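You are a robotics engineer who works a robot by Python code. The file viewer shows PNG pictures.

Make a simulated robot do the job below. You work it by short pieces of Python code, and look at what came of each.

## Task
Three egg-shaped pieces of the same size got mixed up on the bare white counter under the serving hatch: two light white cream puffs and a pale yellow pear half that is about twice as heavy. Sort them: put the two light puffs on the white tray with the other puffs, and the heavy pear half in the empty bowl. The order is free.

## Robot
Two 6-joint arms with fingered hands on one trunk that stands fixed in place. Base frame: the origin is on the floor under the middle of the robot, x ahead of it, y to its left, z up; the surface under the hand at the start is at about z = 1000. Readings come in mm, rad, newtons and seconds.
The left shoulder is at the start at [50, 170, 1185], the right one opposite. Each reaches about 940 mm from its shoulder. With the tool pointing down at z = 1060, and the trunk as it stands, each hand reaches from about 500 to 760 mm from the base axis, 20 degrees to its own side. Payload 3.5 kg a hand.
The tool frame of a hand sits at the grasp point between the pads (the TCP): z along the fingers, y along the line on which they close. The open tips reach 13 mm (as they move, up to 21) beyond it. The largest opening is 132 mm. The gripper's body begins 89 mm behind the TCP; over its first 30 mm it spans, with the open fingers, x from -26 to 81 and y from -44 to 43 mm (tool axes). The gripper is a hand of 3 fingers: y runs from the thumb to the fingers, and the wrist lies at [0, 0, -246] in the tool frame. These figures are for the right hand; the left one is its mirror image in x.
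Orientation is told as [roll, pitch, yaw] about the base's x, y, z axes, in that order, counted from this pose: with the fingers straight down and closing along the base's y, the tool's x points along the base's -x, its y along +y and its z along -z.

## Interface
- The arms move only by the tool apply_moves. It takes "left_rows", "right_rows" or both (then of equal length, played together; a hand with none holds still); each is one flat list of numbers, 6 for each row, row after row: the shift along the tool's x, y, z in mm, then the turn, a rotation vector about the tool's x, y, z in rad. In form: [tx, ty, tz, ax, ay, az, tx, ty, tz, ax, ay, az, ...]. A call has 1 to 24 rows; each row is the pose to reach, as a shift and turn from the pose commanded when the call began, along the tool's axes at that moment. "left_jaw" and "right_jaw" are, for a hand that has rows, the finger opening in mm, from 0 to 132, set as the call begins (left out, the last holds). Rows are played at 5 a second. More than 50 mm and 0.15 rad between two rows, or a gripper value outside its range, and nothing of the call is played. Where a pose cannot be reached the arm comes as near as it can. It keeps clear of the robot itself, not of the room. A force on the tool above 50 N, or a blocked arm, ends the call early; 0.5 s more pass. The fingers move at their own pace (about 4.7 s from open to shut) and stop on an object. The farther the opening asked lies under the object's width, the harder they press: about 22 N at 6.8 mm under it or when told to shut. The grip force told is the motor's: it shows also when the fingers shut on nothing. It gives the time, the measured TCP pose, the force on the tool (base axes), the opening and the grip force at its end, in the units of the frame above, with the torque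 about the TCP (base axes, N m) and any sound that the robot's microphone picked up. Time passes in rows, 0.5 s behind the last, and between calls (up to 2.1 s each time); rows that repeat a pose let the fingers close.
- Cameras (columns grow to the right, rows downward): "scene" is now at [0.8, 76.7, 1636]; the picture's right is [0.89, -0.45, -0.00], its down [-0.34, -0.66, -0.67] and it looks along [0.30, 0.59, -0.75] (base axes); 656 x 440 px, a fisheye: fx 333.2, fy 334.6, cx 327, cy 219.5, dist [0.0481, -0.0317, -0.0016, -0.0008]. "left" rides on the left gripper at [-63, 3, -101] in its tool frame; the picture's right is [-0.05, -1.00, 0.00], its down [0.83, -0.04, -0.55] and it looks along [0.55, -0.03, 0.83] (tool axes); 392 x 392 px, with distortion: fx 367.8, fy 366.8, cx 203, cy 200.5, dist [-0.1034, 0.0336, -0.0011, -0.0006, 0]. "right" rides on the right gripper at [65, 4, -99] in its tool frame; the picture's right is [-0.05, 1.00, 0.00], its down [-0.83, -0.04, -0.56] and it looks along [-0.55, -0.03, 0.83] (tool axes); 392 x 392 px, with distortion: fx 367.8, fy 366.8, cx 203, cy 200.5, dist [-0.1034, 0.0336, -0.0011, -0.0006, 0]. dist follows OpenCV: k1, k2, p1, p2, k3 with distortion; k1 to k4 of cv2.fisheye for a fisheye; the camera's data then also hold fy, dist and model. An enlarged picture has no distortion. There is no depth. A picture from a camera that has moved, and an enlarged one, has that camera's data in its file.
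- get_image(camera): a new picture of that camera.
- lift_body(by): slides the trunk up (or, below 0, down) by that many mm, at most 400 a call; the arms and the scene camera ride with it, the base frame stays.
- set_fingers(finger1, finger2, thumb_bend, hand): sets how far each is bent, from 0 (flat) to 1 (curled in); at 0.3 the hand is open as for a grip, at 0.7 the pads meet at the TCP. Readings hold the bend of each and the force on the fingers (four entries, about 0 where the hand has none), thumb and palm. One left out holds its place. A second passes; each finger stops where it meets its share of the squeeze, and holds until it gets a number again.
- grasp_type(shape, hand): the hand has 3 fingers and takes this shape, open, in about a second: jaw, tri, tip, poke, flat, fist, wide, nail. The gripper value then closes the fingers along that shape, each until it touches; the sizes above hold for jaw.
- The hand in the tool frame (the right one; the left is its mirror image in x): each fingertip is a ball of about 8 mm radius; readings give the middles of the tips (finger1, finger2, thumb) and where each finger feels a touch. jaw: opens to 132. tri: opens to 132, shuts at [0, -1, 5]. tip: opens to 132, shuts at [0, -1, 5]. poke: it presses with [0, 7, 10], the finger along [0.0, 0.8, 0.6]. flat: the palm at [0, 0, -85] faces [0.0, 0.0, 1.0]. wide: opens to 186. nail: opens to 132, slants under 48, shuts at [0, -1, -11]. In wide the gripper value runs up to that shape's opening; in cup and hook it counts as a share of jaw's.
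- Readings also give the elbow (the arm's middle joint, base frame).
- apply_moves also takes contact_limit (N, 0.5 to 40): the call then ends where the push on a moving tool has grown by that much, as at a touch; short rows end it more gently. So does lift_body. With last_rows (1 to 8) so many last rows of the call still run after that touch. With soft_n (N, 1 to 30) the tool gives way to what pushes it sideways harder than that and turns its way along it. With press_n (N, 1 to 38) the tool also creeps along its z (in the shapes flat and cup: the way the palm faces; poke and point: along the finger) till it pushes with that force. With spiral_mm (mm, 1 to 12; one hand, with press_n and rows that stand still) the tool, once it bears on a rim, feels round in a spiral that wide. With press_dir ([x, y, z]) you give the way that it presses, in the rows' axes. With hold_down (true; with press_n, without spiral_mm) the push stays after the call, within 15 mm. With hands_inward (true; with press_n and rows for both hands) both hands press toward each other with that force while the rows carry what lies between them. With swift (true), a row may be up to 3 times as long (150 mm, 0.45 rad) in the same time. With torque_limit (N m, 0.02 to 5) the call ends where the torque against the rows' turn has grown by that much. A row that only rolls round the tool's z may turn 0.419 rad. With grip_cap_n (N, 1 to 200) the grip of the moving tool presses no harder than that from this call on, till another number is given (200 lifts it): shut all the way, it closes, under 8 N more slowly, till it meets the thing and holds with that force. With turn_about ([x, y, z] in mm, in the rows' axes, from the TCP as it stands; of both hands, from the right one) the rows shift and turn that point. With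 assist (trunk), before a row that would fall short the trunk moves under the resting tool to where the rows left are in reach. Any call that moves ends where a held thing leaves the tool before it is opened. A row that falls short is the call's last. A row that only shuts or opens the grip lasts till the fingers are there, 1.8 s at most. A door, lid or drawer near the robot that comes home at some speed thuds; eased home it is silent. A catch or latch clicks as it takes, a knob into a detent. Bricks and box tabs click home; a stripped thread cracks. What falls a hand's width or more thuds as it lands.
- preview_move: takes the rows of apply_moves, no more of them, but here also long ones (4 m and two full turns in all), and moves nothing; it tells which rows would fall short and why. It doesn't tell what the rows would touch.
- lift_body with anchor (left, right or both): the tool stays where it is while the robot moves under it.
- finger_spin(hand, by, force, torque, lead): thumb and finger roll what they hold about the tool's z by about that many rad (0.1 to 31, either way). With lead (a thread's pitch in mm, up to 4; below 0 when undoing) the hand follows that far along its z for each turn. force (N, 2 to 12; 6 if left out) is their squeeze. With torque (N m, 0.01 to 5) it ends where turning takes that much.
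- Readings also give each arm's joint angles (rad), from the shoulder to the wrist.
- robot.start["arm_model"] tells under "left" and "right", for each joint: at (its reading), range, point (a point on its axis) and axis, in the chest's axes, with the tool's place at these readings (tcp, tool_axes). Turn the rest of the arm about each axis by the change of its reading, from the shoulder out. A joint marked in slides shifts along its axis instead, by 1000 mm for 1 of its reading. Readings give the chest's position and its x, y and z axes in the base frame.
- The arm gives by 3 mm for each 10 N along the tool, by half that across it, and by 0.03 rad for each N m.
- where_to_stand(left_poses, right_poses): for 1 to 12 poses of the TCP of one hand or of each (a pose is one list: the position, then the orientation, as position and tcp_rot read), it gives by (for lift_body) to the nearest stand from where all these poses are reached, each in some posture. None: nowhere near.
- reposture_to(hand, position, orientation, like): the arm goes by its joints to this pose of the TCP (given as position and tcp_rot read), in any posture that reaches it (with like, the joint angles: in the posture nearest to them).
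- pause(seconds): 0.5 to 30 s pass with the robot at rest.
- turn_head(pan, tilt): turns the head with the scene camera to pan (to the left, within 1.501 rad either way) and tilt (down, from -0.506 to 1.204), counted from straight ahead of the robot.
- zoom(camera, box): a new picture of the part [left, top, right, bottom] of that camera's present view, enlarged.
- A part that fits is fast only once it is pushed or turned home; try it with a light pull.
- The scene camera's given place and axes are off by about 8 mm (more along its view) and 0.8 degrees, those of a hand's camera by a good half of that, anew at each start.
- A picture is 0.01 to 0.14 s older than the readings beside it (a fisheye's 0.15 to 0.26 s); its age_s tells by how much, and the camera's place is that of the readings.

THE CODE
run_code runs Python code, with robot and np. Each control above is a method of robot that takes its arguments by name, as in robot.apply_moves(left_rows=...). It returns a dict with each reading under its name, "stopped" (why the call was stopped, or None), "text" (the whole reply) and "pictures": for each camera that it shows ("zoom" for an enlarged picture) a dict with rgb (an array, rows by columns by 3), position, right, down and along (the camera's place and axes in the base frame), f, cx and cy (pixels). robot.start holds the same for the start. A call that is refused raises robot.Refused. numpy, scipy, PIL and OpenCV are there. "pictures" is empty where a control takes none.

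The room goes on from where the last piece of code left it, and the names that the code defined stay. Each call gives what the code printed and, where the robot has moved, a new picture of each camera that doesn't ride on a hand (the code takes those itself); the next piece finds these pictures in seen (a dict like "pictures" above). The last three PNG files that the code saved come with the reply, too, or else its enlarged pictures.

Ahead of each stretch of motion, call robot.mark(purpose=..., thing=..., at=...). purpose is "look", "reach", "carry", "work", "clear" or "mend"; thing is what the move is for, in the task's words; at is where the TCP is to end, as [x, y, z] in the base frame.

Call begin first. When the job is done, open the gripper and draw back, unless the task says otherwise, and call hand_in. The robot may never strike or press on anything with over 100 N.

Request:
begin()

```text
The code runs in /workdir/runs/start0.
clock: 0.0
left_position: [683.2, 170.6, 1089.0]
left_tcp_rot: [0.0, 0.003, 0.001]
left_wrist_force: [-0.3, 0.5, -0.6]
left_moment: [0.03, 0.0, -0.01]
left_gripper_width: 131.7
left_finger_force: 0.1
left_shape: jaw
left_bend: [0.3, 0.3, 0.3]
left_finger forces: [0.1, 0.0, 0.0, 0.0, 0.0, 0.0]
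left_fingertips: [[-12.7, 73.9, 5.2], [12.1, 74.5, 4.3], [0.1, -75.1, 4.3]]
left_joint angles: [0.0, 1.805, 0.0, 0.23, 0.0, -1.805, 1.571]
left_elbow: [585.0, 169.9, 1314.2]
right_position: [663.0, -13.7, 1079.3]
right_tcp_rot: [0.0, 0.001, -0.001]
right_wrist_force: [0.2, 0.1, 0.6]
right_moment: [0.01, -0.01, 0.0]
right_gripper_width: 131.9
right_finger_force: 0.1
right_shape: jaw
right_bend: [0.3, 0.3, 0.3]
right_finger forces: [0.0, 0.0, 0.0, 0.1, 0.0, 0.0]
right_fingertips: [[12.0, 74.2, 5.7], [-12.3, 74.2, 4.5], [0.3, -75.3, 3.7]]
right_joint angles: [-0.25, 1.792, 0.0, 0.227, 0.0, -1.792, -1.321]
right_elbow: [568.9, -39.0, 1302.9]
trunk travel left (down, up): [-670.0, 40.0]
chest position: [2.6, 0.1, 1182.9]
chest axes: [[1.0, 0.0, -0.0012], [0.0, 1.0, -0.0002], [0.0012, 0.0002, 1.0]]
head pan, tilt: [1.101, 0.84]
at 0 s; pictures: scene
```

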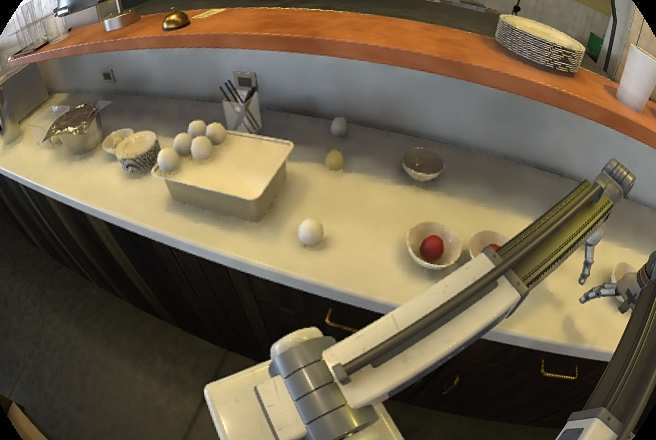

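```python
import numpy as np, json
print(robot.start.keys())
print(robot.start['arm_model'])
p=robot.start['pictures']['scene']
print({k:v for k,v in p.items() if k!='rgb'})
from PIL import Image
r=robot.zoom(camera='scene',box=[270,90,490,280])
print(r['text']); Image.fromarray(r['pictures']['zoom']['rgb']).save('z1.png'); print({k:v for k,v in r['pictures']['zoom'].items() if k!='rgb'})
r=robot.zoom(camera='scene',box=[130,80,330,240])
Image.fromarray(r['pictures']['zoom']['rgb']).save('z2.png')
r=robot.get_image(camera='left')
Image.fromarray(r['pictures']['left']['rgb']).save('l.png')
```

```text
dict_keys(['stopped', 'text', 'clock', 'left_position', 'left_tcp_rot', 'left_wrist_force', 'left_moment', 'left_gripper_width', 'left_finger_force', 'left_shape', 'left_bend', 'left_finger forces', 'left_fingertips', 'left_joint angles', 'left_elbow', 'right_position', 'right_tcp_rot', 'right_wrist_force', 'right_moment', 'right_gripper_width', 'right_finger_force', 'right_shape', 'right_bend', 'right_finger forces', 'right_fingertips', 'right_joint angles', 'right_elbow', 'trunk travel left (down, up)', 'chest position', 'chest axes', 'head pan, tilt', 'pictures', 'arm_model'])
{'left': {'at': [0.0, 1.80519, 0.0, 0.23021, 0.0, -1.80519, 1.5708], 'range': [[-1.8675, 1.8675], [0.66323, 2.40855], [0.0, 0.0], [0.0, 0.27925], [-2.86234, 2.86234], [-2.00713, 2.00713], [-3.00197, 3.00197]], 'point': [[48.7, 169.8, -129.2], [48.6, 169.8, 0.8], [340.3, 169.7, 70.9], [583.6, 169.7, 129.3], [583.6, 169.7, 129.3], [680.8, 169.7, 152.6], [680.9, 169.7, 87.6]], 'axis': [[-0.0012, -0.0002, 1.0], [0.0, -1.0, -0.0002], [0.0, 0.0, 0.0], [0.9724, 0.0, 0.2334], [-0.9724, 0.0, -0.2334], [0.0, -1.0, -0.0003], [-0.0012, -0.0003, 1.0]], 'slides': [False, False, False, True, False, False, False],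 'tcp': [681.1, 169.8, -93.7], 'tool_axes': [[-1.0, 0.0, -0.0012], [0.0, 1.0, 0.0003], [0.0012, 0.0003, -1.0]]}, 'right': {'at': [-0.24993, 1.79158, 0.0, 0.22759, 0.0, -1.79158, -1.32087], 'range': [[-1.8675, 1.8675], [0.66323, 2.40855], [0.0, 0.0], [0.0, 0.27925], [-2.86234, 2.86234], [-2.00713, 2.00713], [-3.00197, 3.00197]], 'point': [[48.7, -170.2, -129.2], [48.6, -170.2, 0.8], [332.1, -97.8, 66.8], [566.2, -38.1, 121.4], [566.2, -38.1, 121.4], [660.7, -13.9, 143.4], [660.8, -13.9, 78.4]], 'axis': [[0.0012, 0.0002, -1.0], [0.2474, -0.9689, 0.0001], [0.0, 0.0, 0.0], [0.9451, 0.2413, 0.2202], [0.9451, 0.2413, 0.2202], [0.2474, -0.9689, 0.0001], [0.0012, 0.0002, -1.0]], 'slides': [False, False, False, True, False, False, False], 'tcp': [661.0, -13.9, -103.0], 'tool_axes': [[-1.0, 0.0, -0.0012], [0.0, 1.0, 0.0002], [0.0012, 0.0002, -1.0]]}}
{'position': array([8.000e-01, 7.670e+01, 1.636e+03]), 'right': array([ 0.8915, -0.4531, -0.001 ]), 'down': array([-0.3382, -0.6639, -0.667 ]), 'along': array([ 0.3015,  0.5949, -0.7451]), 'f': 333.2, 'cx': 327.0, 'cy': 219.5, 'fy': 334.6, 'dist': array([ 0.0481, -0.0317, -0.0016, -0.0008]), 'model': 'fisheye', 'age_s': 0.187}
2.68 times; it has an f, cx and cy of its own
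{'position': array([8.000e-01, 7.670e+01, 1.636e+03]), 'right': array([ 0.8915, -0.4531, -0.001 ]), 'down': array([-0.3382, -0.6639, -0.667 ]), 'along': array([ 0.3015,  0.5949, -0.7451]), 'f': 892.6, 'cx': 161.0, 'cy': 435.9, 'age_s': 0.187}
at 0 s; pictures: z1.png, z2.png, l.png
```

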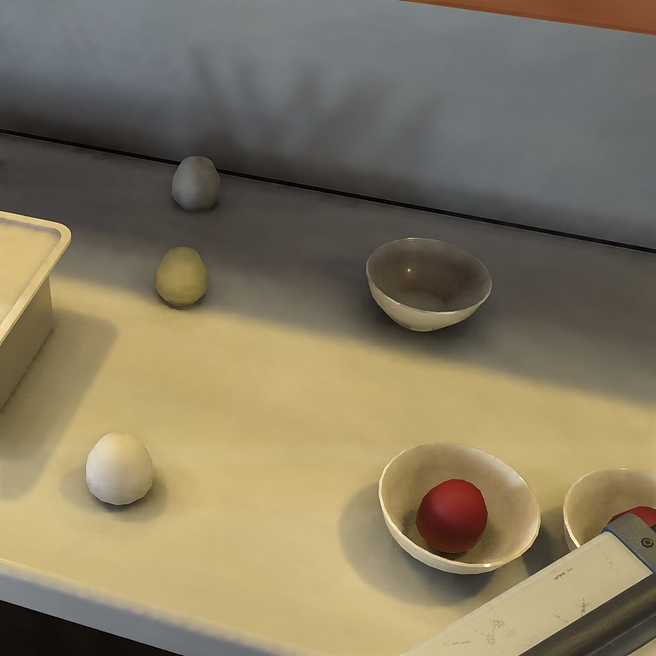

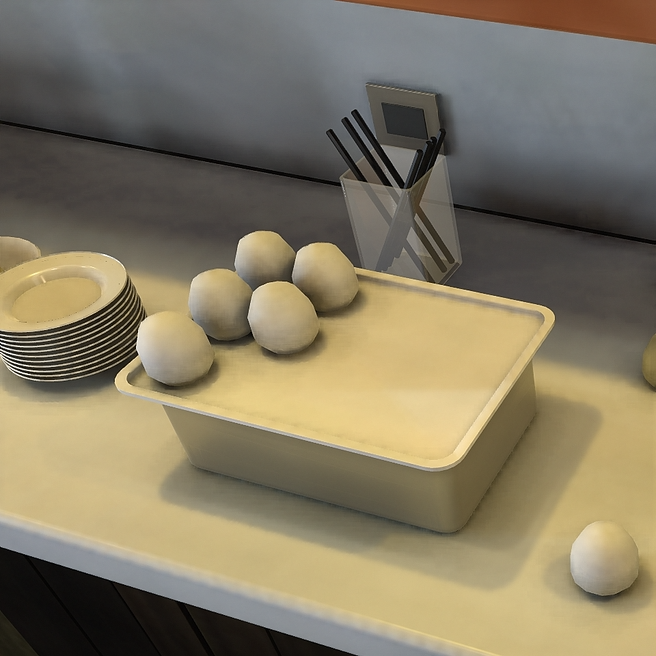

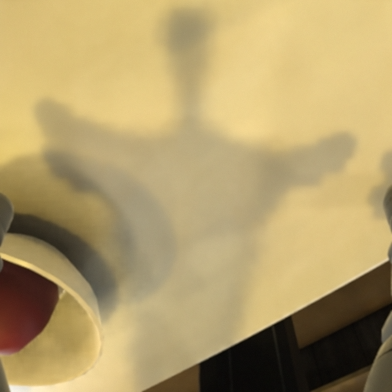

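```python
import cv2
from scipy.spatial.transform import Rotation as Rot
def ray(p,u,v):
    f=p['f']; fy=p.get('fy',f)
    K=np.array([[f,0,p['cx']],[0,fy,p['cy']],[0,0,1.]])
    pt=np.array([[[u,v]]],float)
    if p.get('dist') is not None:
        if p.get('model')=='fisheye':
            x,y=cv2.fisheye.undistortPoints(pt,K,np.array(p['dist'],float))[0,0]
        else:
            x,y=cv2.undistortPoints(pt,K,np.array(p['dist'],float))[0,0]
    else:
        x,y=(u-p['cx'])/f,(v-p['cy'])/fy
    d=np.array(p['along'])+x*np.array(p['right'])+y*np.array(p['down'])
    return np.array(p['position'],float),d/np.linalg.norm(d)
def onz(p,u,v,z):
    o,d=ray(p,u,v); return o+d*(z-o[2])/d[2]
def proj(p,P):
    P=np.atleast_2d(np.array(P,float))-p['position']
    c=np.stack([P@p['right'],P@p['down'],P@p['along']],1)
    f=p['f']; fy=p.get('fy',f)
    K=np.array([[f,0,p['cx']],[0,fy,p['cy']],[0,0,1.]])
    if p.get('dist') is not None:
        if p.get('model')=='fisheye':
            return cv2.fisheye.projectPoints(c[None],np.zeros(3),np.zeros(3),K,np.array(p['dist'],float))[0][0]
        return cv2.projectPoints(c,np.zeros(3),np.zeros(3),K,np.array(p['dist'],float))[0][:,0]
    return np.stack([p['cx']+f*c[:,0]/c[:,2],p['cy']+fy*c[:,1]/c[:,2]],1)
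np.set_printoptions(precision=3,suppress=True)
S0=robot.start['pictures']['scene']
def zoom(cam,box,name):
    r=robot.zoom(camera=cam,box=box); z=r['pictures']['zoom']; Image.fromarray(z['rgb']).save(name); return z
Z1=zoom('scene',[270,90,490,280],'z1.png')
for n,(u,v,w) in dict(puffA=(119,469,67),pear=(182,277,52),puffB=(196,183,49)).items():
    P=onz(Z1,u,v,1025); dep=(P-Z1['position'])@Z1['along']; print(n,P,w*dep/Z1['f'])
print('bowl base',onz(Z1,424,315,1000),'rim',[onz(Z1,429,275,z) for z in (1040,1050,1060)])
print('wall',onz(Z1,0,131,1000),onz(Z1,655,249,1000))
print('edge',onz(Z1,0,563,1000),onz(Z1,290,652,1000))
for z in (1250,1300,1350,1400):
    print(z,[onz(S0,u,v,z) for u,v in [(100,42),(250,49),(400,72),(550,107),(640,137)]])
Z3=zoom('scene',[200,0,460,180],'z3.png')
Z4=zoom('scene',[0,0,200,160],'z4.png')
Z5=zoom('scene',[440,30,656,340],'z5.png')
```

```text
puffA [ 196.859  546.269 1025.   ] 59.57747868073691
pear [ 374.081  761.875 1025.   ] 56.824289569856596
puffB [ 475.705  917.394 1025.   ] 60.3068334484032
bowl base [ 593.043  611.985 1000.   ] rim [array([ 601.535,  628.242, 1040.   ]), array([ 591.456,  618.988, 1050.   ]), array([ 581.376,  609.734, 1060.   ])]
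wall [ 315.949 1187.871 1000.   ] [ 909.376  583.775 1000.   ]
edge [  70.876  517.481 1000.   ] [ 245.22   335.305 1000.   ]
1250 [array([-360.632, 2102.324, 1250.   ]), array([ 276.671, 1207.654, 1250.   ]), array([ 606.455,  800.091, 1250.   ]), array([ 946.662,  482.007, 1250.   ]), array([1254.213,  238.836, 1250.   ])]
1300 [array([-313.815, 1839.938, 1300.   ]), array([ 240.937, 1061.157, 1300.   ]), array([ 528.002,  706.388, 1300.   ]), array([ 824.141,  429.506, 1300.   ]), array([1091.854,  217.834, 1300.   ])]
1350 [array([-266.997, 1577.551, 1350.   ]), array([ 205.202,  914.661, 1350.   ]), array([ 449.549,  612.684, 1350.   ]), array([ 701.62 ,  377.005, 1350.   ]), array([ 929.495,  196.832, 1350.   ])]
1400 [array([-220.179, 1315.165, 1400.   ]), array([ 169.467,  768.164, 1400.   ]), array([ 371.097,  518.981, 1400.   ]), array([ 579.099,  324.504, 1400.   ]), array([ 767.135,  175.83 , 1400.   ])]
at 0 s; pictures: z3.png, z4.png, z5.png
```

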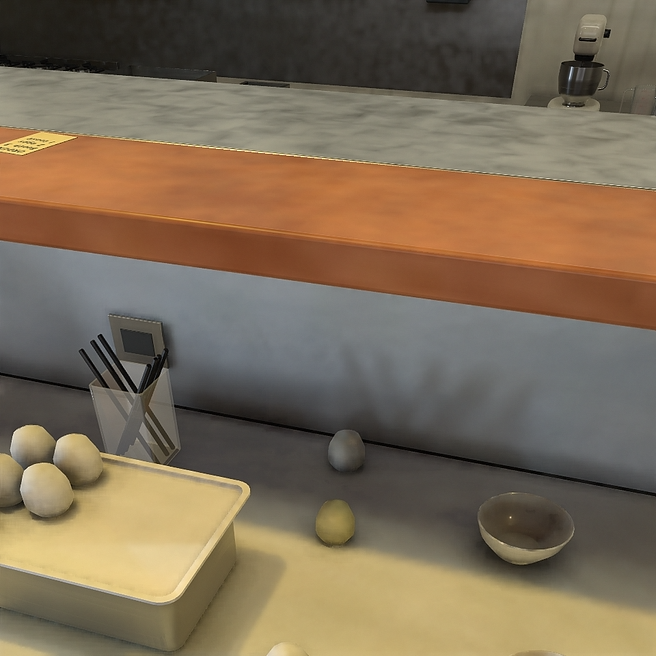

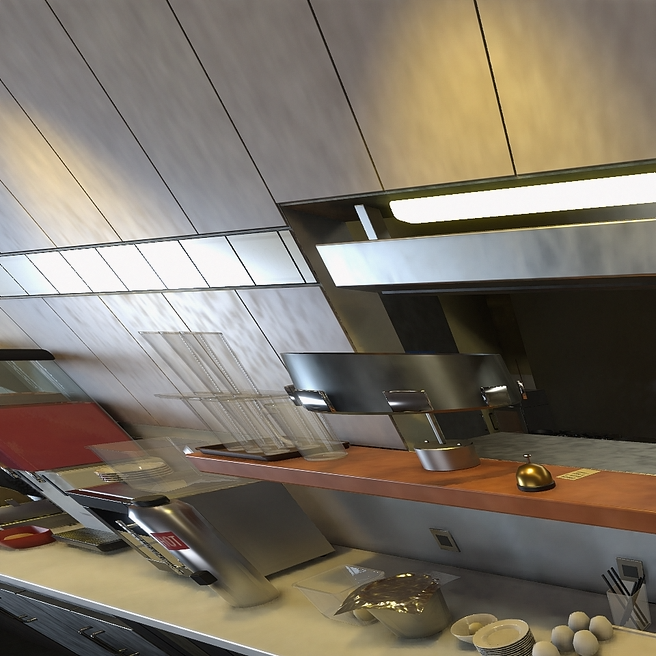

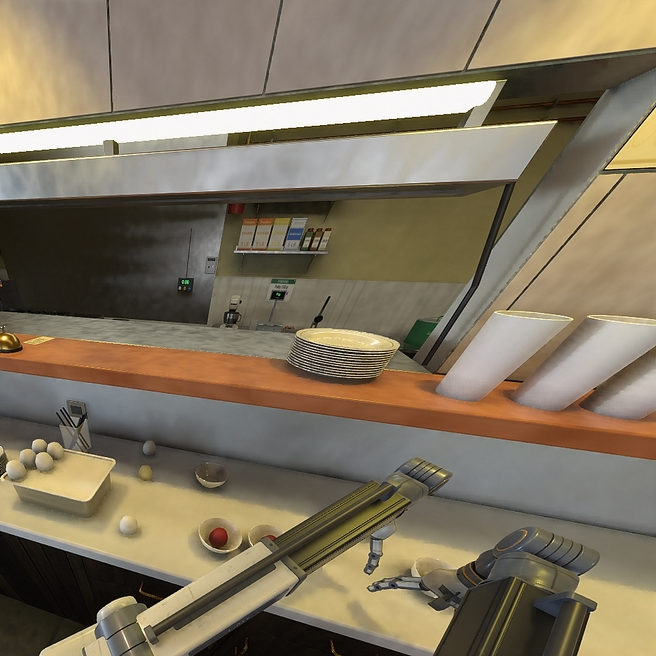

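```python
a,b=onz(Z1,0,131,1000),onz(Z1,655,249,1000)
t=(b-a)/np.linalg.norm(b-a); n=np.array([-t[1],t[0],0]); sw=a@n; print(t,n,sw)
def ons(p,u,v,s):
    o,d=ray(p,u,v); return o+d*(s-o@n)/(d@n)
for u,v in [(100,137),(328,155),(640,186)]: print('back edge',ons(Z3,u,v,sw))
zt=ons(Z3,328,155,sw)[2]
for u,v in [(10,199),(328,239),(640,279)]: P=onz(Z3,u,v,zt); print('front top',P,P@n)
sf=onz(Z3,328,239,zt)@n
for u,v in [(10,242),(328,285),(640,328)]: P=ons(Z3,u,v,sf); print('front bottom',P)
ZA=zoom('scene',[271,192,351,272],'za.png')
ZB=zoom('scene',[297,102,377,182],'zb.png')
ZT=zoom('scene',[145,95,305,235],'zt.png')
for z in (ZA,ZB,ZT): print(z['f'],z['cx'],z['cy'])
```

```text
[ 0.701 -0.713  0.   ] [0.713 0.701 0.   ] 1057.8264084359046
back edge [ 255.359 1249.551 1395.727]
back edge [ 488.408 1012.311 1398.423]
back edge [ 756.488  739.412 1395.333]
front top [  92.025 1012.92  1398.423] 775.4819780725967
front top [ 347.362  740.439 1398.423] 766.684637630006
front top [ 546.639  525.16  1398.423] 757.9815089955118
front bottom [  78.636 1013.996 1356.931]
front bottom [ 347.624  740.173 1355.666]
front bottom [ 563.019  520.905 1353.935]
2447.2 447.6 234.4
2447.2 250.8 914.4
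1163.5 732.8 548.0
at 0 s; pictures: za.png, zb.png, zt.png
```

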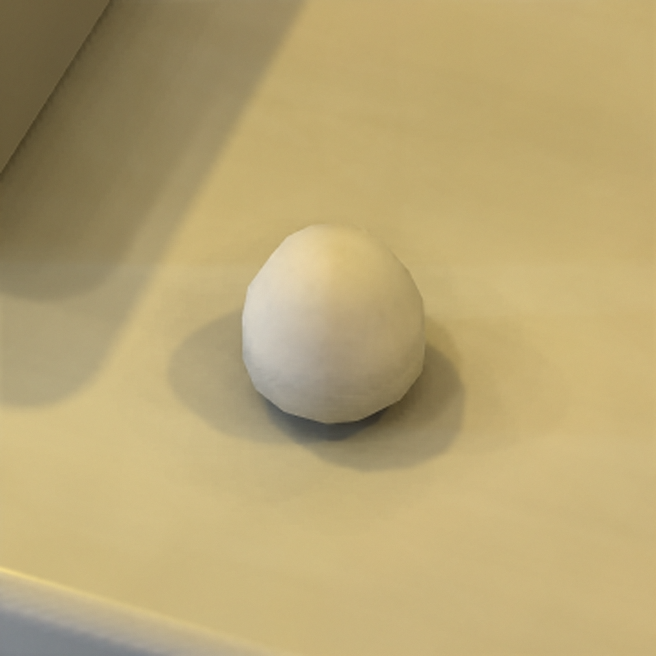

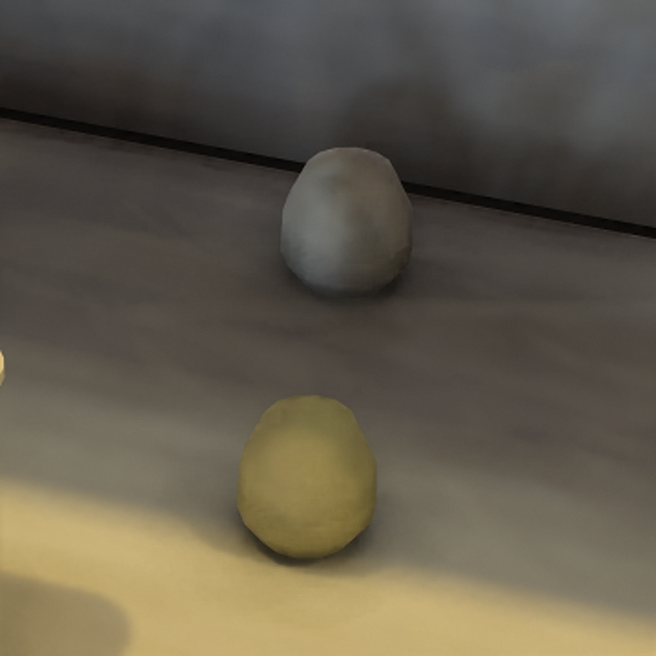

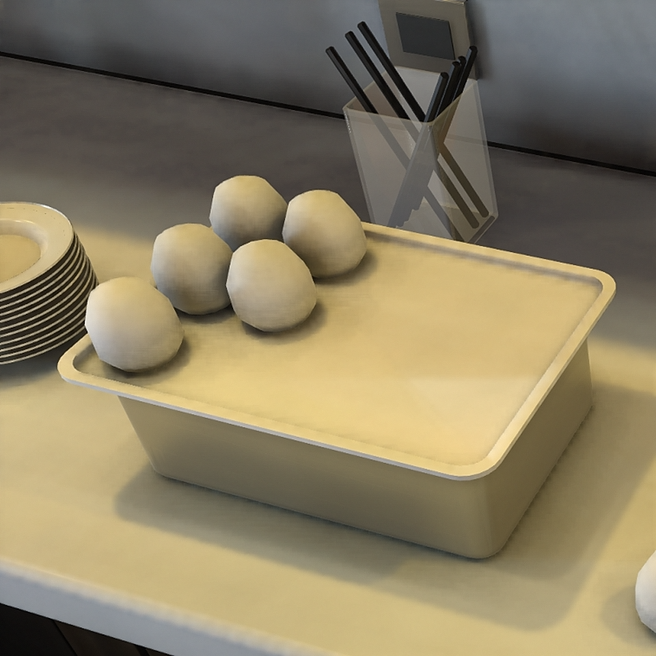

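```python
def ts(P): return np.array([P@t,P@n,P[2]])
B=[onz(ZT,u,v,1000) for u,v in [(157,473),(490,557),(592,402)]]
print('base',B,[ts(b) for b in B],'ctr',(B[0]+B[2])/2, ts((B[0]+B[2])/2))
for z in (1070,1080,1090,1100,1110,1120):
    Rm=[onz(ZT,u,v,z) for u,v in [(61,372),(480,473),(612,277)]]
    print(z,[ts(b) for b in Rm],ts((Rm[0]+Rm[2])/2))
for u,v,w in [(134,325,95),(193,269,88),(272,286,89),(324,234,86),(248,214,80)]:
    P=onz(ZT,u,v,1125); print(P,ts(P),w*((P-ZT['position'])@ZT['along'])/ZT['f'])
for nme,Z,u,v,w in [('A',ZA,333,332,183),('pear',ZB,307,484,139),('B',ZB,346,230,131)]:
    P=onz(Z,u,v,1028); print(nme,P,ts(P),w*((P-Z['position'])@Z['along'])/Z['f'])
ZW=zoom('scene',[383,124,463,204],'zw.png')
ZC=zoom('scene',[390,170,656,400],'zc.png')
r=robot.get_image(camera='right'); PR=r['pictures']['right']; Image.fromarray(PR['rgb']).resize((784,784)).save('r.png')
PL0=robot.get_image(camera='left')['pictures']['left']
print([ts(onz(PL0,u,v,1000)) for u,v in [(145,390),(388,261)]])
```

```text
base [array([-106.066,  858.027, 1000.   ]), array([  96.486,  656.962, 1000.   ]), array([ 227.83 ,  781.715, 1000.   ])] [array([-686.427,  525.622, 1000.   ]), array([-401.047,  529.216, 1000.   ]), array([-398.   ,  710.338, 1000.   ])] ctr [  60.882  819.871 1000.   ] [-542.213  617.98  1000.   ]
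1070 [array([-754.373,  542.361, 1070.   ]), array([-404.396,  544.874, 1070.   ]), array([-406.094,  787.184, 1070.   ])] [-580.234  664.773 1070.   ]
1080 [array([-742.002,  533.738, 1080.   ]), array([-398.208,  536.207, 1080.   ]), array([-399.876,  774.236, 1080.   ])] [-570.939  653.987 1080.   ]
1090 [array([-729.63 ,  525.116, 1090.   ]), array([-392.02,  527.54, 1090.  ]), array([-393.658,  761.288, 1090.   ])] [-561.644  643.202 1090.   ]
1100 [array([-717.259,  516.493, 1100.   ]), array([-385.832,  518.873, 1100.   ]), array([-387.44,  748.34, 1100.  ])] [-552.35   632.416 1100.   ]
1110 [array([-704.888,  507.871, 1110.   ]), array([-379.644,  510.206, 1110.   ]), array([-381.222,  735.392, 1110.   ])] [-543.055  621.631 1110.   ]
1120 [array([-692.516,  499.248, 1120.   ]), array([-373.456,  501.539, 1120.   ]), array([-375.004,  722.443, 1120.   ])] [-533.76   610.846 1120.   ]
[ -75.835  868.235 1125.   ] [-672.524  554.342 1125.   ] 67.64921693897873
[ -26.3    919.472 1125.   ] [-674.363  625.585 1125.   ] 66.09950834297588
[  21.929  870.78  1125.   ] [-605.828  625.867 1125.   ] 65.74712235031033
[  72.771  921.157 1125.   ] [-606.137  697.441 1125.   ] 66.8791670945614
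[  25.851  976.638 1125.   ] [-678.597  702.849 1125.   ] 63.50990871342782
A [ 194.835  541.288 1028.   ] [-249.606  518.315 1028.   ] 58.9190723079768
pear [ 370.215  755.825 1028.   ] [-279.75  793.77 1028.  ] 55.005354244883804
B [ 469.658  907.114 1028.   ] [-317.989  970.73  1028.   ] 58.2623711469337
[array([ 122.457,  429.814, 1000.   ]), array([ 378.593,  434.368, 1000.   ])]
at 0 s; pictures: zw.png, zc.png, r.png
```

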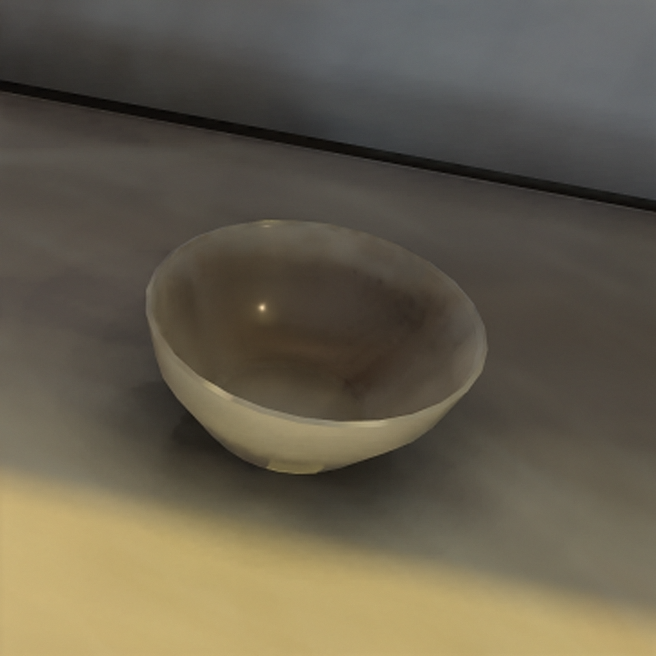

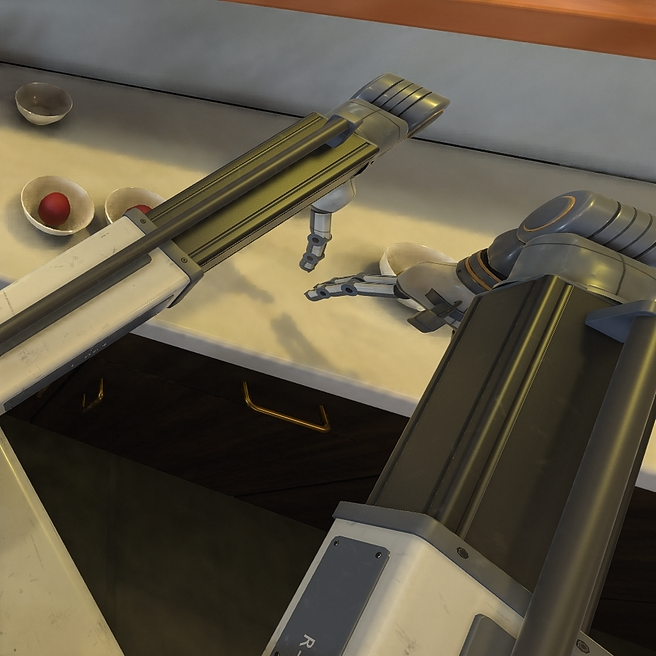

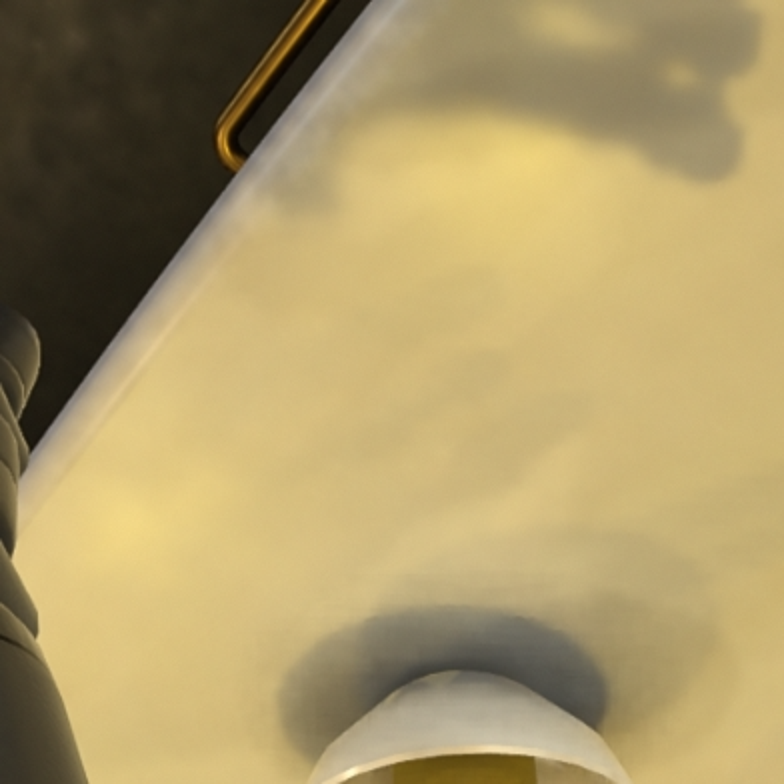

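```python
from scipy.optimize import least_squares
from scipy.interpolate import PchipInterpolator, CubicSpline
from PIL import ImageDraw
rim=[(146,303),(155,272),(185,243),(225,226),(275,220),(330,224),(385,240),(430,264),(465,295),(487,345),(478,378),(445,404),(400,418),(350,423),(290,417),(235,400),(190,372),(158,337)]
def circ(P):
    A=np.c_[2*P[:,0],2*P[:,1],np.ones(len(P))]; s=np.linalg.lstsq(A,(P[:,:2]**2).sum(1),rcond=None)[0]
    r=np.sqrt(s[2]+s[0]**2+s[1]**2); return s[:2],r,np.std(np.linalg.norm(P[:,:2]-s[:2],axis=1))
for z in (1050,1055,1060,1065,1070): print(z,circ(np.array([onz(ZW,u,v,z) for u,v in rim])))
print('foot',[onz(ZW,u,v,1000) for u,v in [(266,467),(297,474),(325,471)]])
R0=np.diag([-1.,1,-1]); SH=np.array([51.,170,1184])
def Rof(rpy): return Rot.from_euler('xyz',rpy).as_matrix()@R0
def az(P): return np.arctan2(P[1]-SH[1],P[0]-SH[0])
def pose(P,tilt,yaw=None): return np.r_[P,0,-np.radians(tilt),az(P) if yaw is None else yaw]
last=robot.start
def cur(): return np.r_[last['left_position'],last['left_tcp_rot']]
def path(way,step=35,nmin=3,N=None):
    W=np.array([cur()]+list(way))
    d=np.maximum(np.linalg.norm(np.diff(W[:,:3],axis=0),axis=1),np.linalg.norm(np.diff(W[:,3:],axis=0),axis=1)*330)
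    s=np.r_[0,np.cumsum(d)]; f=PchipInterpolator(s,W)
    if N is None: N=int(min(24,max(nmin,np.ceil(1.5*s[-1]/step))))
    u=np.arange(1,N+1)/N; u=u*u*(3-2*u)
    return f(u*s[-1])
def rows(Ps):
    c=cur(); Rc=Rof(c[3:]); out=[]
    for p in Ps: out+=list(Rc.T@(p[:3]-c[:3]))+list(Rot.from_matrix(Rc.T@Rof(p[3:])).as_rotvec())
    return [float(x) for x in out]
def check(Ps):
    for p in Ps:
        w=p[:3]-246*Rof(p[3:])[:,2]; s=w@n; d=w-SH
        q6=np.degrees(np.arccos(Rof(p[3:])[:,2]@d/np.linalg.norm(d)))
        print(p[:3].round(0),'ts',ts(p[:3])[:2].round(0),'tilt %.0f wrist s %.0f z %.0f under-sight %.0f corner %.0f ext %.0f q6 %.0f'%(-np.degrees(p[4]),s,w[2],(1636-0.393*(s-54)-w[2])*0.93,np.hypot(max(767-s,0),max(1355-w[2],0)),np.linalg.norm(d),q6))
    print(robot.preview_move(left_rows=rows(Ps))['text'])
def go(Ps,**k):
    global last
    last=robot.apply_moves(left_rows=rows(Ps),**k)
    print('stopped:',last['stopped'],{x:last[x] for x in ['clock','left_position','left_tcp_rot','left_wrist_force','left_gripper_width','left_finger_force','left_finger forces','left_fingertips','chest position']})
    for l in last['text'].split('\n'):
        if 'sound' in l.lower() or 'touch' in l.lower(): print(l)
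def hand(name='l.png'):
    p=robot.get_image(camera='left')['pictures']['left']; Image.fromarray(p['rgb']).resize((784,784),Image.BICUBIC).save(name); return p
pear=np.array([370.,756,1028])
gp=pose(pear,25); zt_=Rof(gp[3:])[:,2]
pre=pose(pear+np.array([-np.cos(gp[5])*55,-np.sin(gp[5])*55,72]),30)
way=[pose(np.array([615.,275,1118]),20),pose(np.array([490.,460,1128]),35),pre]
Ps=path(way,step=44); check(Ps)
for u,v in [(433,244),(492,250)]: print(onz(S0,u,v,1062))
im=Image.fromarray(ZC['rgb']); d=ImageDraw.Draw(im)
for yy in (130,210):
    pts=proj(ZC,[[683+40*np.cos(a),yy,1335+40*np.sin(a)] for a in np.linspace(0,6.3,40)]); d.line([tuple(x) for x in pts],fill='red')
im.save('zc.png')
```

```text
1050 (array([592.131, 620.989]), np.float64(63.72254209156382), np.float64(0.8253082846852469))
1055 (array([587.085, 616.345]), np.float64(63.17883439453612), np.float64(0.8182664051230394))
1060 (array([582.04 , 611.701]), np.float64(62.63512669750479), np.float64(0.8112245255608888))
1065 (array([576.994, 607.057]), np.float64(62.091419000482844), np.float64(0.8041826459987264))
1070 (array([571.949, 602.413]), np.float64(61.547711303459195), np.float64(0.7971407664365489))
foot [array([ 565.716,  600.357, 1000.   ]), array([ 574.026,  591.468, 1000.   ]), array([ 584.974,  587.879, 1000.   ])]
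[ 681.  174. 1090.] ts [354. 608.] tilt 1 wrist s 606 z 1336 under-sight 77 corner 162 ext 646 q6 103
[ 676.  182. 1093.] ts [343. 610.] tilt 3 wrist s 602 z 1339 under-sight 76 corner 166 ext 633 q6 102
[ 667.  196. 1098.] ts [327. 613.] tilt 6 wrist s 595 z 1343 under-sight 75 corner 173 ext 612 q6 99
[ 654.  215. 1105.] ts [305. 618.] tilt 10 wrist s 585 z 1347 under-sight 75 corner 182 ext 586 q6 96
[ 640.  238. 1111.] ts [279. 623.] tilt 14 wrist s 575 z 1350 under-sight 76 corner 192 ext 557 q6 93
[ 622.  264. 1117.] ts [248. 629.] tilt 19 wrist s 565 z 1350 under-sight 79 corner 202 ext 527 q6 90
[ 602.  294. 1120.] ts [213. 636.] tilt 22 wrist s 557 z 1347 under-sight 85 corner 211 ext 500 q6 87
[ 580.  326. 1122.] ts [174. 643.] tilt 26 wrist s 547 z 1344 under-sight 92 corner 220 ext 472 q6 84
[ 557.  360. 1125.] ts [133. 650.] tilt 30 wrist s 538 z 1339 under-sight 99 corner 229 ext 447 q6 81
[ 532.  396. 1127.] ts [ 91. 657.] tilt 33 wrist s 532 z 1334 under-sight 106 corner 236 ext 426 q6 78
[ 508.  433. 1128.] ts [ 47. 665.] tilt 35 wrist s 530 z 1330 under-sight 110 corner 238 ext 414 q6 76
[ 484.  469. 1128.] ts [  4. 674.] tilt 35 wrist s 535 z 1329 under-sight 109 corner 233 ext 412 q6 76
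[ 461.  506. 1127.] ts [-37. 684.] tilt 35 wrist s 543 z 1328 under-sight 107 corner 225 ext 415 q6 75
[ 440.  541. 1125.] ts [-78. 693.] tilt 35 wrist s 552 z 1327 under-sight 106 corner 216 ext 422 q6 75
[ 420.  575. 1121.] ts [-116.  702.] tilt 34 wrist s 563 z 1324 under-sight 104 corner 207 ext 431 q6 74
[ 401.  606. 1117.] ts [-151.  711.] tilt 34 wrist s 574 z 1321 under-sight 102 corner 196 ext 444 q6 74
[ 385.  634. 1113.] ts [-183.  719.] tilt 33 wrist s 586 z 1319 under-sight 100 corner 185 ext 457 q6 74
[ 371.  659. 1109.] ts [-210.  726.] tilt 32 wrist s 597 z 1317 under-sight 98 corner 174 ext 472 q6 74
[ 359.  679. 1106.] ts [-233.  732.] tilt 32 wrist s 608 z 1315 under-sight 96 corner 164 ext 485 q6 74
[ 351.  695. 1103.] ts [-250.  737.] tilt 31 wrist s 616 z 1314 under-sight 94 corner 157 ext 496 q6 74
[ 346.  704. 1101.] ts [-260.  740.] tilt 30 wrist s 621 z 1313 under-sight 93 corner 151 ext 503 q6 75
[ 344.  708. 1100.] ts [-264.  741.] tilt 30 wrist s 623 z 1313 under-sight 92 corner 150 ext 506 q6 75
left hand would fall short: row 11, 12, 13, 14 (row 11: joint 3 at its end (1 is at the shoulder); short by 34.0 mm and 0.07 rad; another posture of the arm reaches the last pose; with assist the robot looks for a place from which the rows are in reach)
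left fingertips at the last pose, as now bent (base frame): [[285.0, 754.0, 1101.0], [275.0, 736.0, 1089.0], [410.0, 673.0, 1096.0]]
[ 410.908  362.322 1062.   ]
[ 528.196  279.642 1062.   ]
at 0 s; pictures: scene, zc.png
```

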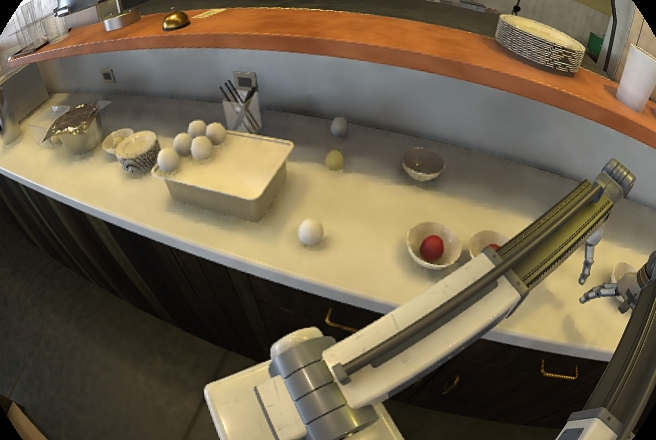

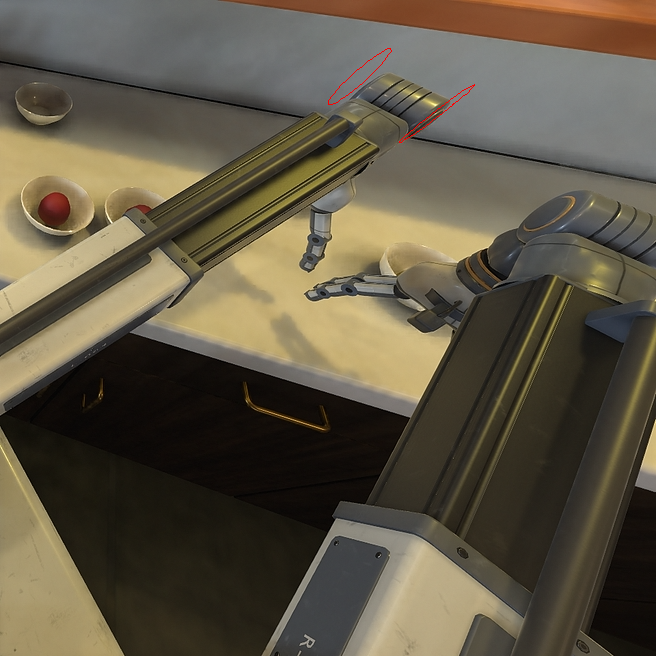

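```python
pear=np.array([366.,758,1028])
gp=pose(pear,25)
pre=pose(pear+np.array([-np.cos(gp[5])*45,-np.sin(gp[5])*45,72]),27)
way=[pose(np.array([612.,280,1113]),15),pose(np.array([494.,470,1120]),26),pre]
Ps=path(way,step=44); check(Ps)
txt=robot.preview_move(left_rows=rows(Ps))['text']
if 'fall short' not in txt:
    robot.mark(purpose='reach',thing='pear half',at=[float(x) for x in pear+[0,0,8]])
    go(Ps,left_jaw=92)
    H1=hand(); print({k:v for k,v in H1.items() if k!='rgb'})
    Z=zoom('scene',[260,70,460,250],'z.png')
```

```text
[ 681.  174. 1090.] ts [354. 608.] tilt 0 wrist s 607 z 1336 under-sight 77 corner 162 ext 647 q6 103
[ 676.  182. 1092.] ts [344. 610.] tilt 2 wrist s 604 z 1338 under-sight 76 corner 164 ext 636 q6 102
[ 667.  195. 1096.] ts [328. 613.] tilt 4 wrist s 600 z 1342 under-sight 74 corner 167 ext 620 q6 101
[ 655.  213. 1101.] ts [307. 617.] tilt 7 wrist s 595 z 1345 under-sight 73 corner 173 ext 599 q6 99
[ 641.  235. 1106.] ts [282. 622.] tilt 10 wrist s 589 z 1349 under-sight 72 corner 179 ext 575 q6 97
[ 625.  260. 1111.] ts [252. 628.] tilt 13 wrist s 583 z 1351 under-sight 72 corner 184 ext 551 q6 95
[ 606.  289. 1114.] ts [219. 635.] tilt 16 wrist s 579 z 1350 under-sight 74 corner 188 ext 528 q6 93
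[ 587.  320. 1115.] ts [183. 643.] tilt 18 wrist s 575 z 1349 under-sight 76 corner 192 ext 507 q6 91
[ 566.  353. 1117.] ts [145. 651.] tilt 21 wrist s 572 z 1347 under-sight 79 corner 195 ext 487 q6 89
[ 544.  388. 1119.] ts [105. 660.] tilt 23 wrist s 570 z 1345 under-sight 82 corner 198 ext 471 q6 87
[ 522.  424. 1120.] ts [ 64. 670.] tilt 25 wrist s 570 z 1343 under-sight 84 corner 197 ext 460 q6 85
[ 500.  460. 1120.] ts [ 23. 679.] tilt 26 wrist s 574 z 1341 under-sight 84 corner 194 ext 455 q6 84
[ 478.  495. 1120.] ts [-18. 689.] tilt 26 wrist s 581 z 1340 under-sight 82 corner 187 ext 456 q6 84
[ 457.  530. 1119.] ts [-58. 698.] tilt 26 wrist s 589 z 1339 under-sight 81 corner 179 ext 460 q6 83
[ 437.  564. 1117.] ts [-96. 707.] tilt 27 wrist s 597 z 1337 under-sight 80 corner 171 ext 467 q6 82
[ 418.  596. 1114.] ts [-132.  715.] tilt 27 wrist s 605 z 1334 under-sight 79 corner 163 ext 475 q6 82
[ 400.  625. 1112.] ts [-165.  723.] tilt 27 wrist s 613 z 1331 under-sight 79 corner 156 ext 485 q6 81
[ 385.  651. 1109.] ts [-195.  731.] tilt 27 wrist s 621 z 1328 under-sight 79 corner 148 ext 496 q6 80
[ 371.  674. 1106.] ts [-221.  737.] tilt 27 wrist s 628 z 1325 under-sight 79 corner 142 ext 506 q6 79
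[ 360.  692. 1104.] ts [-242.  742.] tilt 27 wrist s 634 z 1323 under-sight 79 corner 137 ext 514 q6 79
[ 352.  706. 1102.] ts [-257.  746.] tilt 27 wrist s 639 z 1321 under-sight 79 corner 133 ext 522 q6 78
[ 347.  715. 1100.] ts [-267.  748.] tilt 27 wrist s 642 z 1320 under-sight 79 corner 130 ext 526 q6 78
[ 345.  718. 1100.] ts [-271.  749.] tilt 27 wrist s 643 z 1319 under-sight 79 corner 129 ext 528 q6 78
every row is in reach
left fingertips at the last pose, as now bent (base frame): [[285.0, 765.0, 1100.0], [275.0, 746.0, 1089.0], [411.0, 684.0, 1096.0]]
stopped: None {'clock': 5.5, 'left_position': [344.8, 717.6, 1098.8], 'left_tcp_rot': [-0.005, -0.47, 1.078], 'left_wrist_force': [0.0, 0.9, 0.0], 'left_gripper_width': 89.2, 'left_finger_force': 0.0, 'left_finger forces': [0.0, 0.0, 0.0, 0.0, 0.1, 0.0], 'left_fingertips': [[-11.9, 54.6, 5.4], [12.6, 54.3, 5.4], [0.3, -54.5, 4.4]], 'chest position': [1.1, 1.6, 1183.5]}
{'position': array([ 346.1,  729.2, 1216.6]), 'right': array([ 0.9  , -0.434,  0.028]), 'down': array([-0.434, -0.893,  0.12 ]), 'along': array([-0.027, -0.12 , -0.992]), 'f': 367.8, 'cx': 203.0, 'cy': 200.5, 'fy': 366.8, 'dist': array([-0.103,  0.034, -0.001, -0.001,  0.   ]), 'model': 'radial', 'age_s': 0.105}
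at 6 s; pictures: scene, l.png, z.png
```

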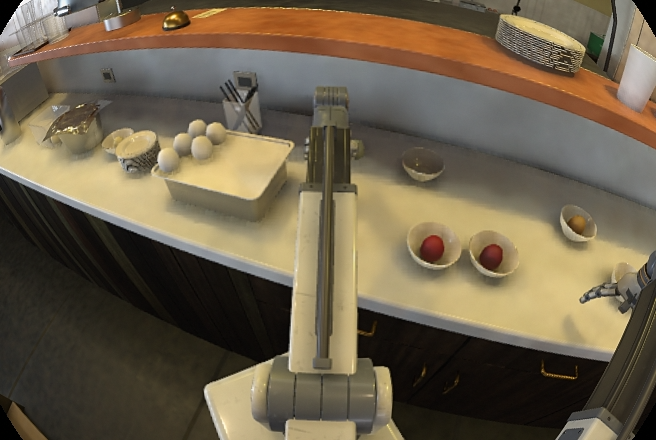

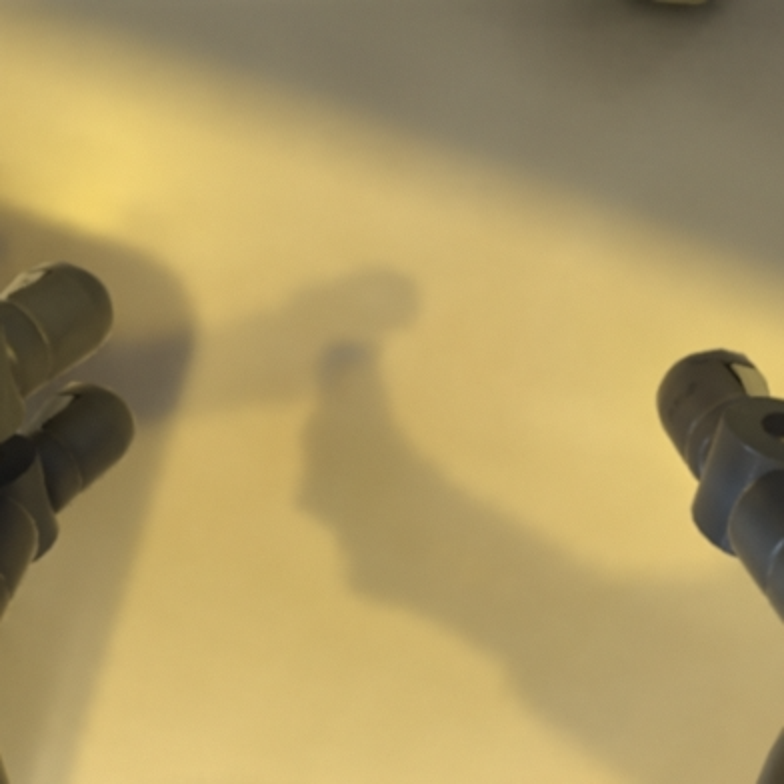

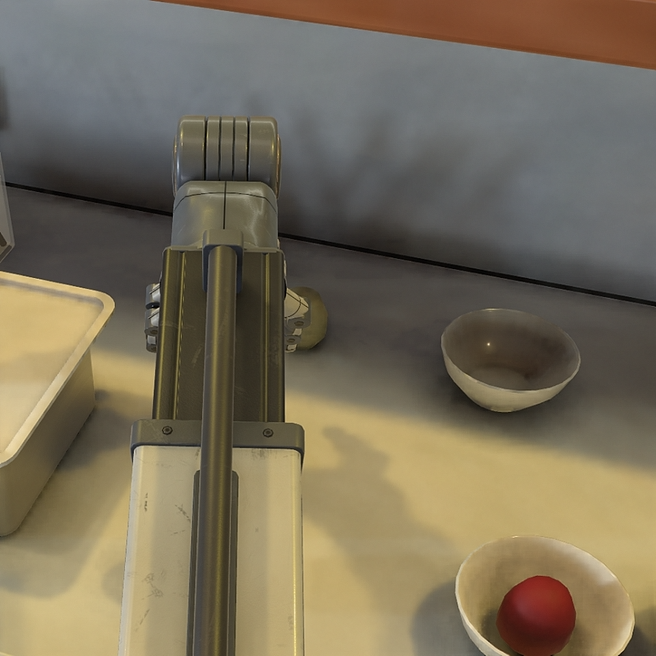

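```python
print(last['text'])
Z=zoom('scene',[315,112,395,192],'z.png'); print(Z['f'],Z['position'])
print('old pear in hand cam',proj(H1,pear)*2, 'in zoom',proj(Z,pear))
print('hand cam edge',[onz(H1,338,2,z) for z in (1000,1015,1028)])
H1=hand()
Zh=zoom('left',[250,0,392,142],'zh.png')
```

```text
clock: 5.5
left_position: [344.8, 717.6, 1098.8]
left_tcp_rot: [-0.005, -0.47, 1.078]
left_wrist_force: [0.0, 0.9, 0.0]
left_moment: [0.01, 0.0, -0.04]
left_gripper_width: 89.2
left_finger_force: 0.0
left_shape: jaw
left_bend: [0.42, 0.42, 0.43]
left_finger forces: [0.0, 0.0, 0.0, 0.0, 0.1, 0.0]
left_fingertips: [[-11.9, 54.6, 5.4], [12.6, 54.3, 5.4], [0.3, -54.5, 4.4]]
left_joint angles: [1.08, 1.829, 0.0, 0.106, 0.007, -1.36, 1.567]
left_elbow: [243.2, 530.3, 1290.8]
right_position: [663.5, -13.5, 1078.9]
right_tcp_rot: [-0.001, 0.001, -0.001]
right_wrist_force: [0.5, -0.1, 0.4]
right_moment: [-0.05, -0.02, 0.0]
right_gripper_width: 131.9
right_finger_force: 0.2
right_shape: jaw
right_bend: [0.3, 0.3, 0.3]
right_finger forces: [0.0, 0.0, 0.1, 0.0, 0.1, 0.0]
right_fingertips: [[12.0, 74.2, 5.7], [-12.3, 74.2, 4.5], [0.3, -75.3, 3.7]]
right_joint angles: [-0.25, 1.792, 0.0, 0.229, 0.0, -1.794, -1.321]
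right_elbow: [568.9, -39.0, 1302.9]
left joints allow a turn about the tool's z of: [4.538, -1.396]
trunk travel left (down, up): [-670.0, 40.0]
chest position: [1.1, 1.6, 1183.5]
chest axes: [[1.0, 0.0, -0.0007], [0.0, 1.0, -0.0008], [0.0007, 0.0008, 1.0]]
head pan, tilt: [1.101, 0.84]
2447.2 [   0.1   77.6 1635.9]
old pear in hand cam [[406.302 174.891]] in zoom [[158.239 408.469]]
hand cam edge [array([ 462.205,  773.883, 1000.   ]), array([ 454.165,  770.788, 1015.   ]), array([ 447.196,  768.107, 1028.   ])]
at 6 s; pictures: z.png, l.png, zh.png
```

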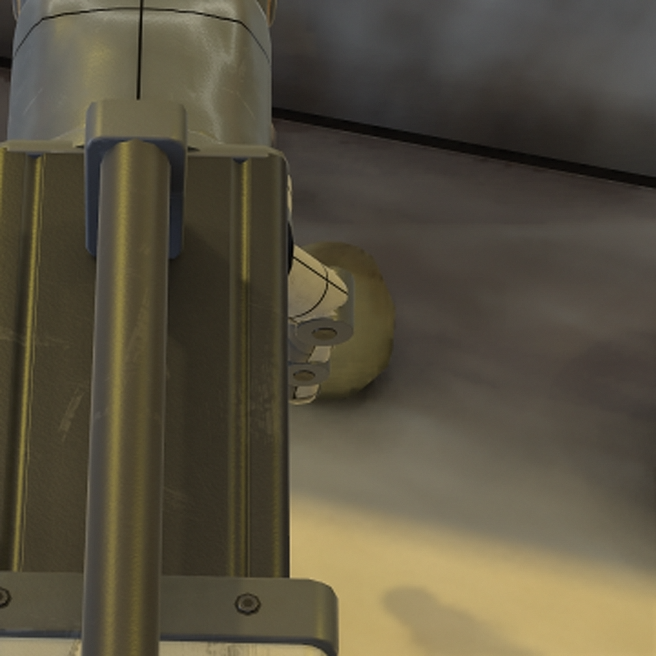

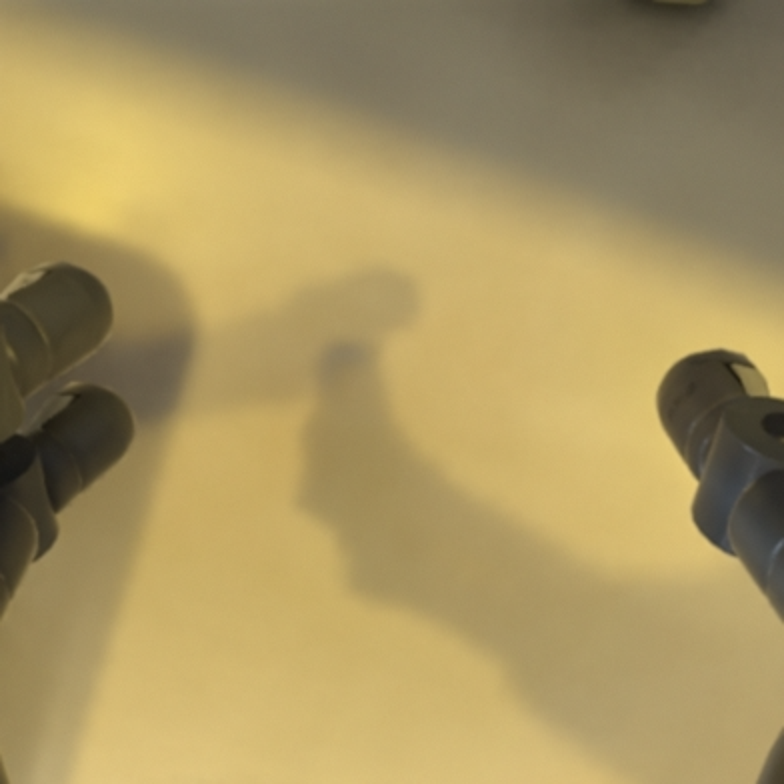

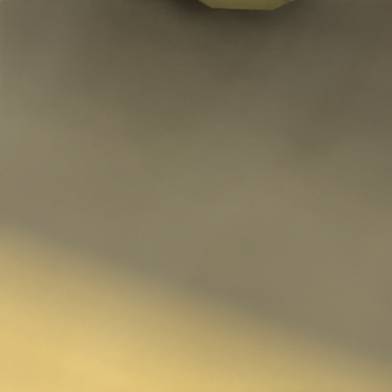

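```python
pear=onz(Z,327,328,1028); print(pear,ts(pear))
pear=pear+[-1,2,0]
y=az(pear)
pre=pose(pear+np.array([-np.cos(y)*42,-np.sin(y)*42,64]),32)
Ps=path([pre],step=28); check(Ps)
txt=robot.preview_move(left_rows=rows(Ps))['text']
if 'fall short' not in txt:
    robot.mark(purpose='reach',thing='pear half',at=[float(x) for x in pear])
    go(Ps)
    H2=hand(); print(proj(H2,pear)*2)
```

```text
[ 452.006  773.143 1028.   ] [-234.787  864.253 1028.   ]
[ 353.  720. 1098.] ts [-266.  757.] tilt 27 wrist s 648 z 1316 under-sight 80 corner 125 ext 531 q6 77
[ 374.  726. 1096.] ts [-255.  775.] tilt 29 wrist s 661 z 1312 under-sight 79 corner 114 ext 540 q6 75
[ 399.  732. 1094.] ts [-243.  797.] tilt 30 wrist s 677 z 1307 under-sight 78 corner 102 ext 551 q6 73
[ 419.  738. 1093.] ts [-233.  816.] tilt 31 wrist s 691 z 1303 under-sight 77 corner 93 ext 561 q6 71
[ 428.  740. 1092.] ts [-228.  824.] tilt 32 wrist s 696 z 1301 under-sight 77 corner 89 ext 565 q6 70
every row is in reach
left fingertips at the last pose, as now bent (base frame): [[389.0, 781.0, 1095.0], [378.0, 764.0, 1082.0], [475.0, 712.0, 1089.0]]
stopped: None {'clock': 6.9, 'left_position': [427.6, 739.8, 1091.7], 'left_tcp_rot': [0.007, -0.557, 0.988], 'left_wrist_force': [0.9, -0.1, -0.7], 'left_gripper_width': 89.2, 'left_finger_force': 0.1, 'left_finger forces': [0.0, 0.0, 0.1, 0.1, 0.0, 0.0], 'left_fingertips': [[-11.9, 54.6, 5.4], [12.6, 54.3, 5.4], [0.3, -54.5, 4.4]], 'chest position': [1.3, 1.6, 1183.5]}
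[[412.658 205.411]]
at 7 s; pictures: scene, l.png
```

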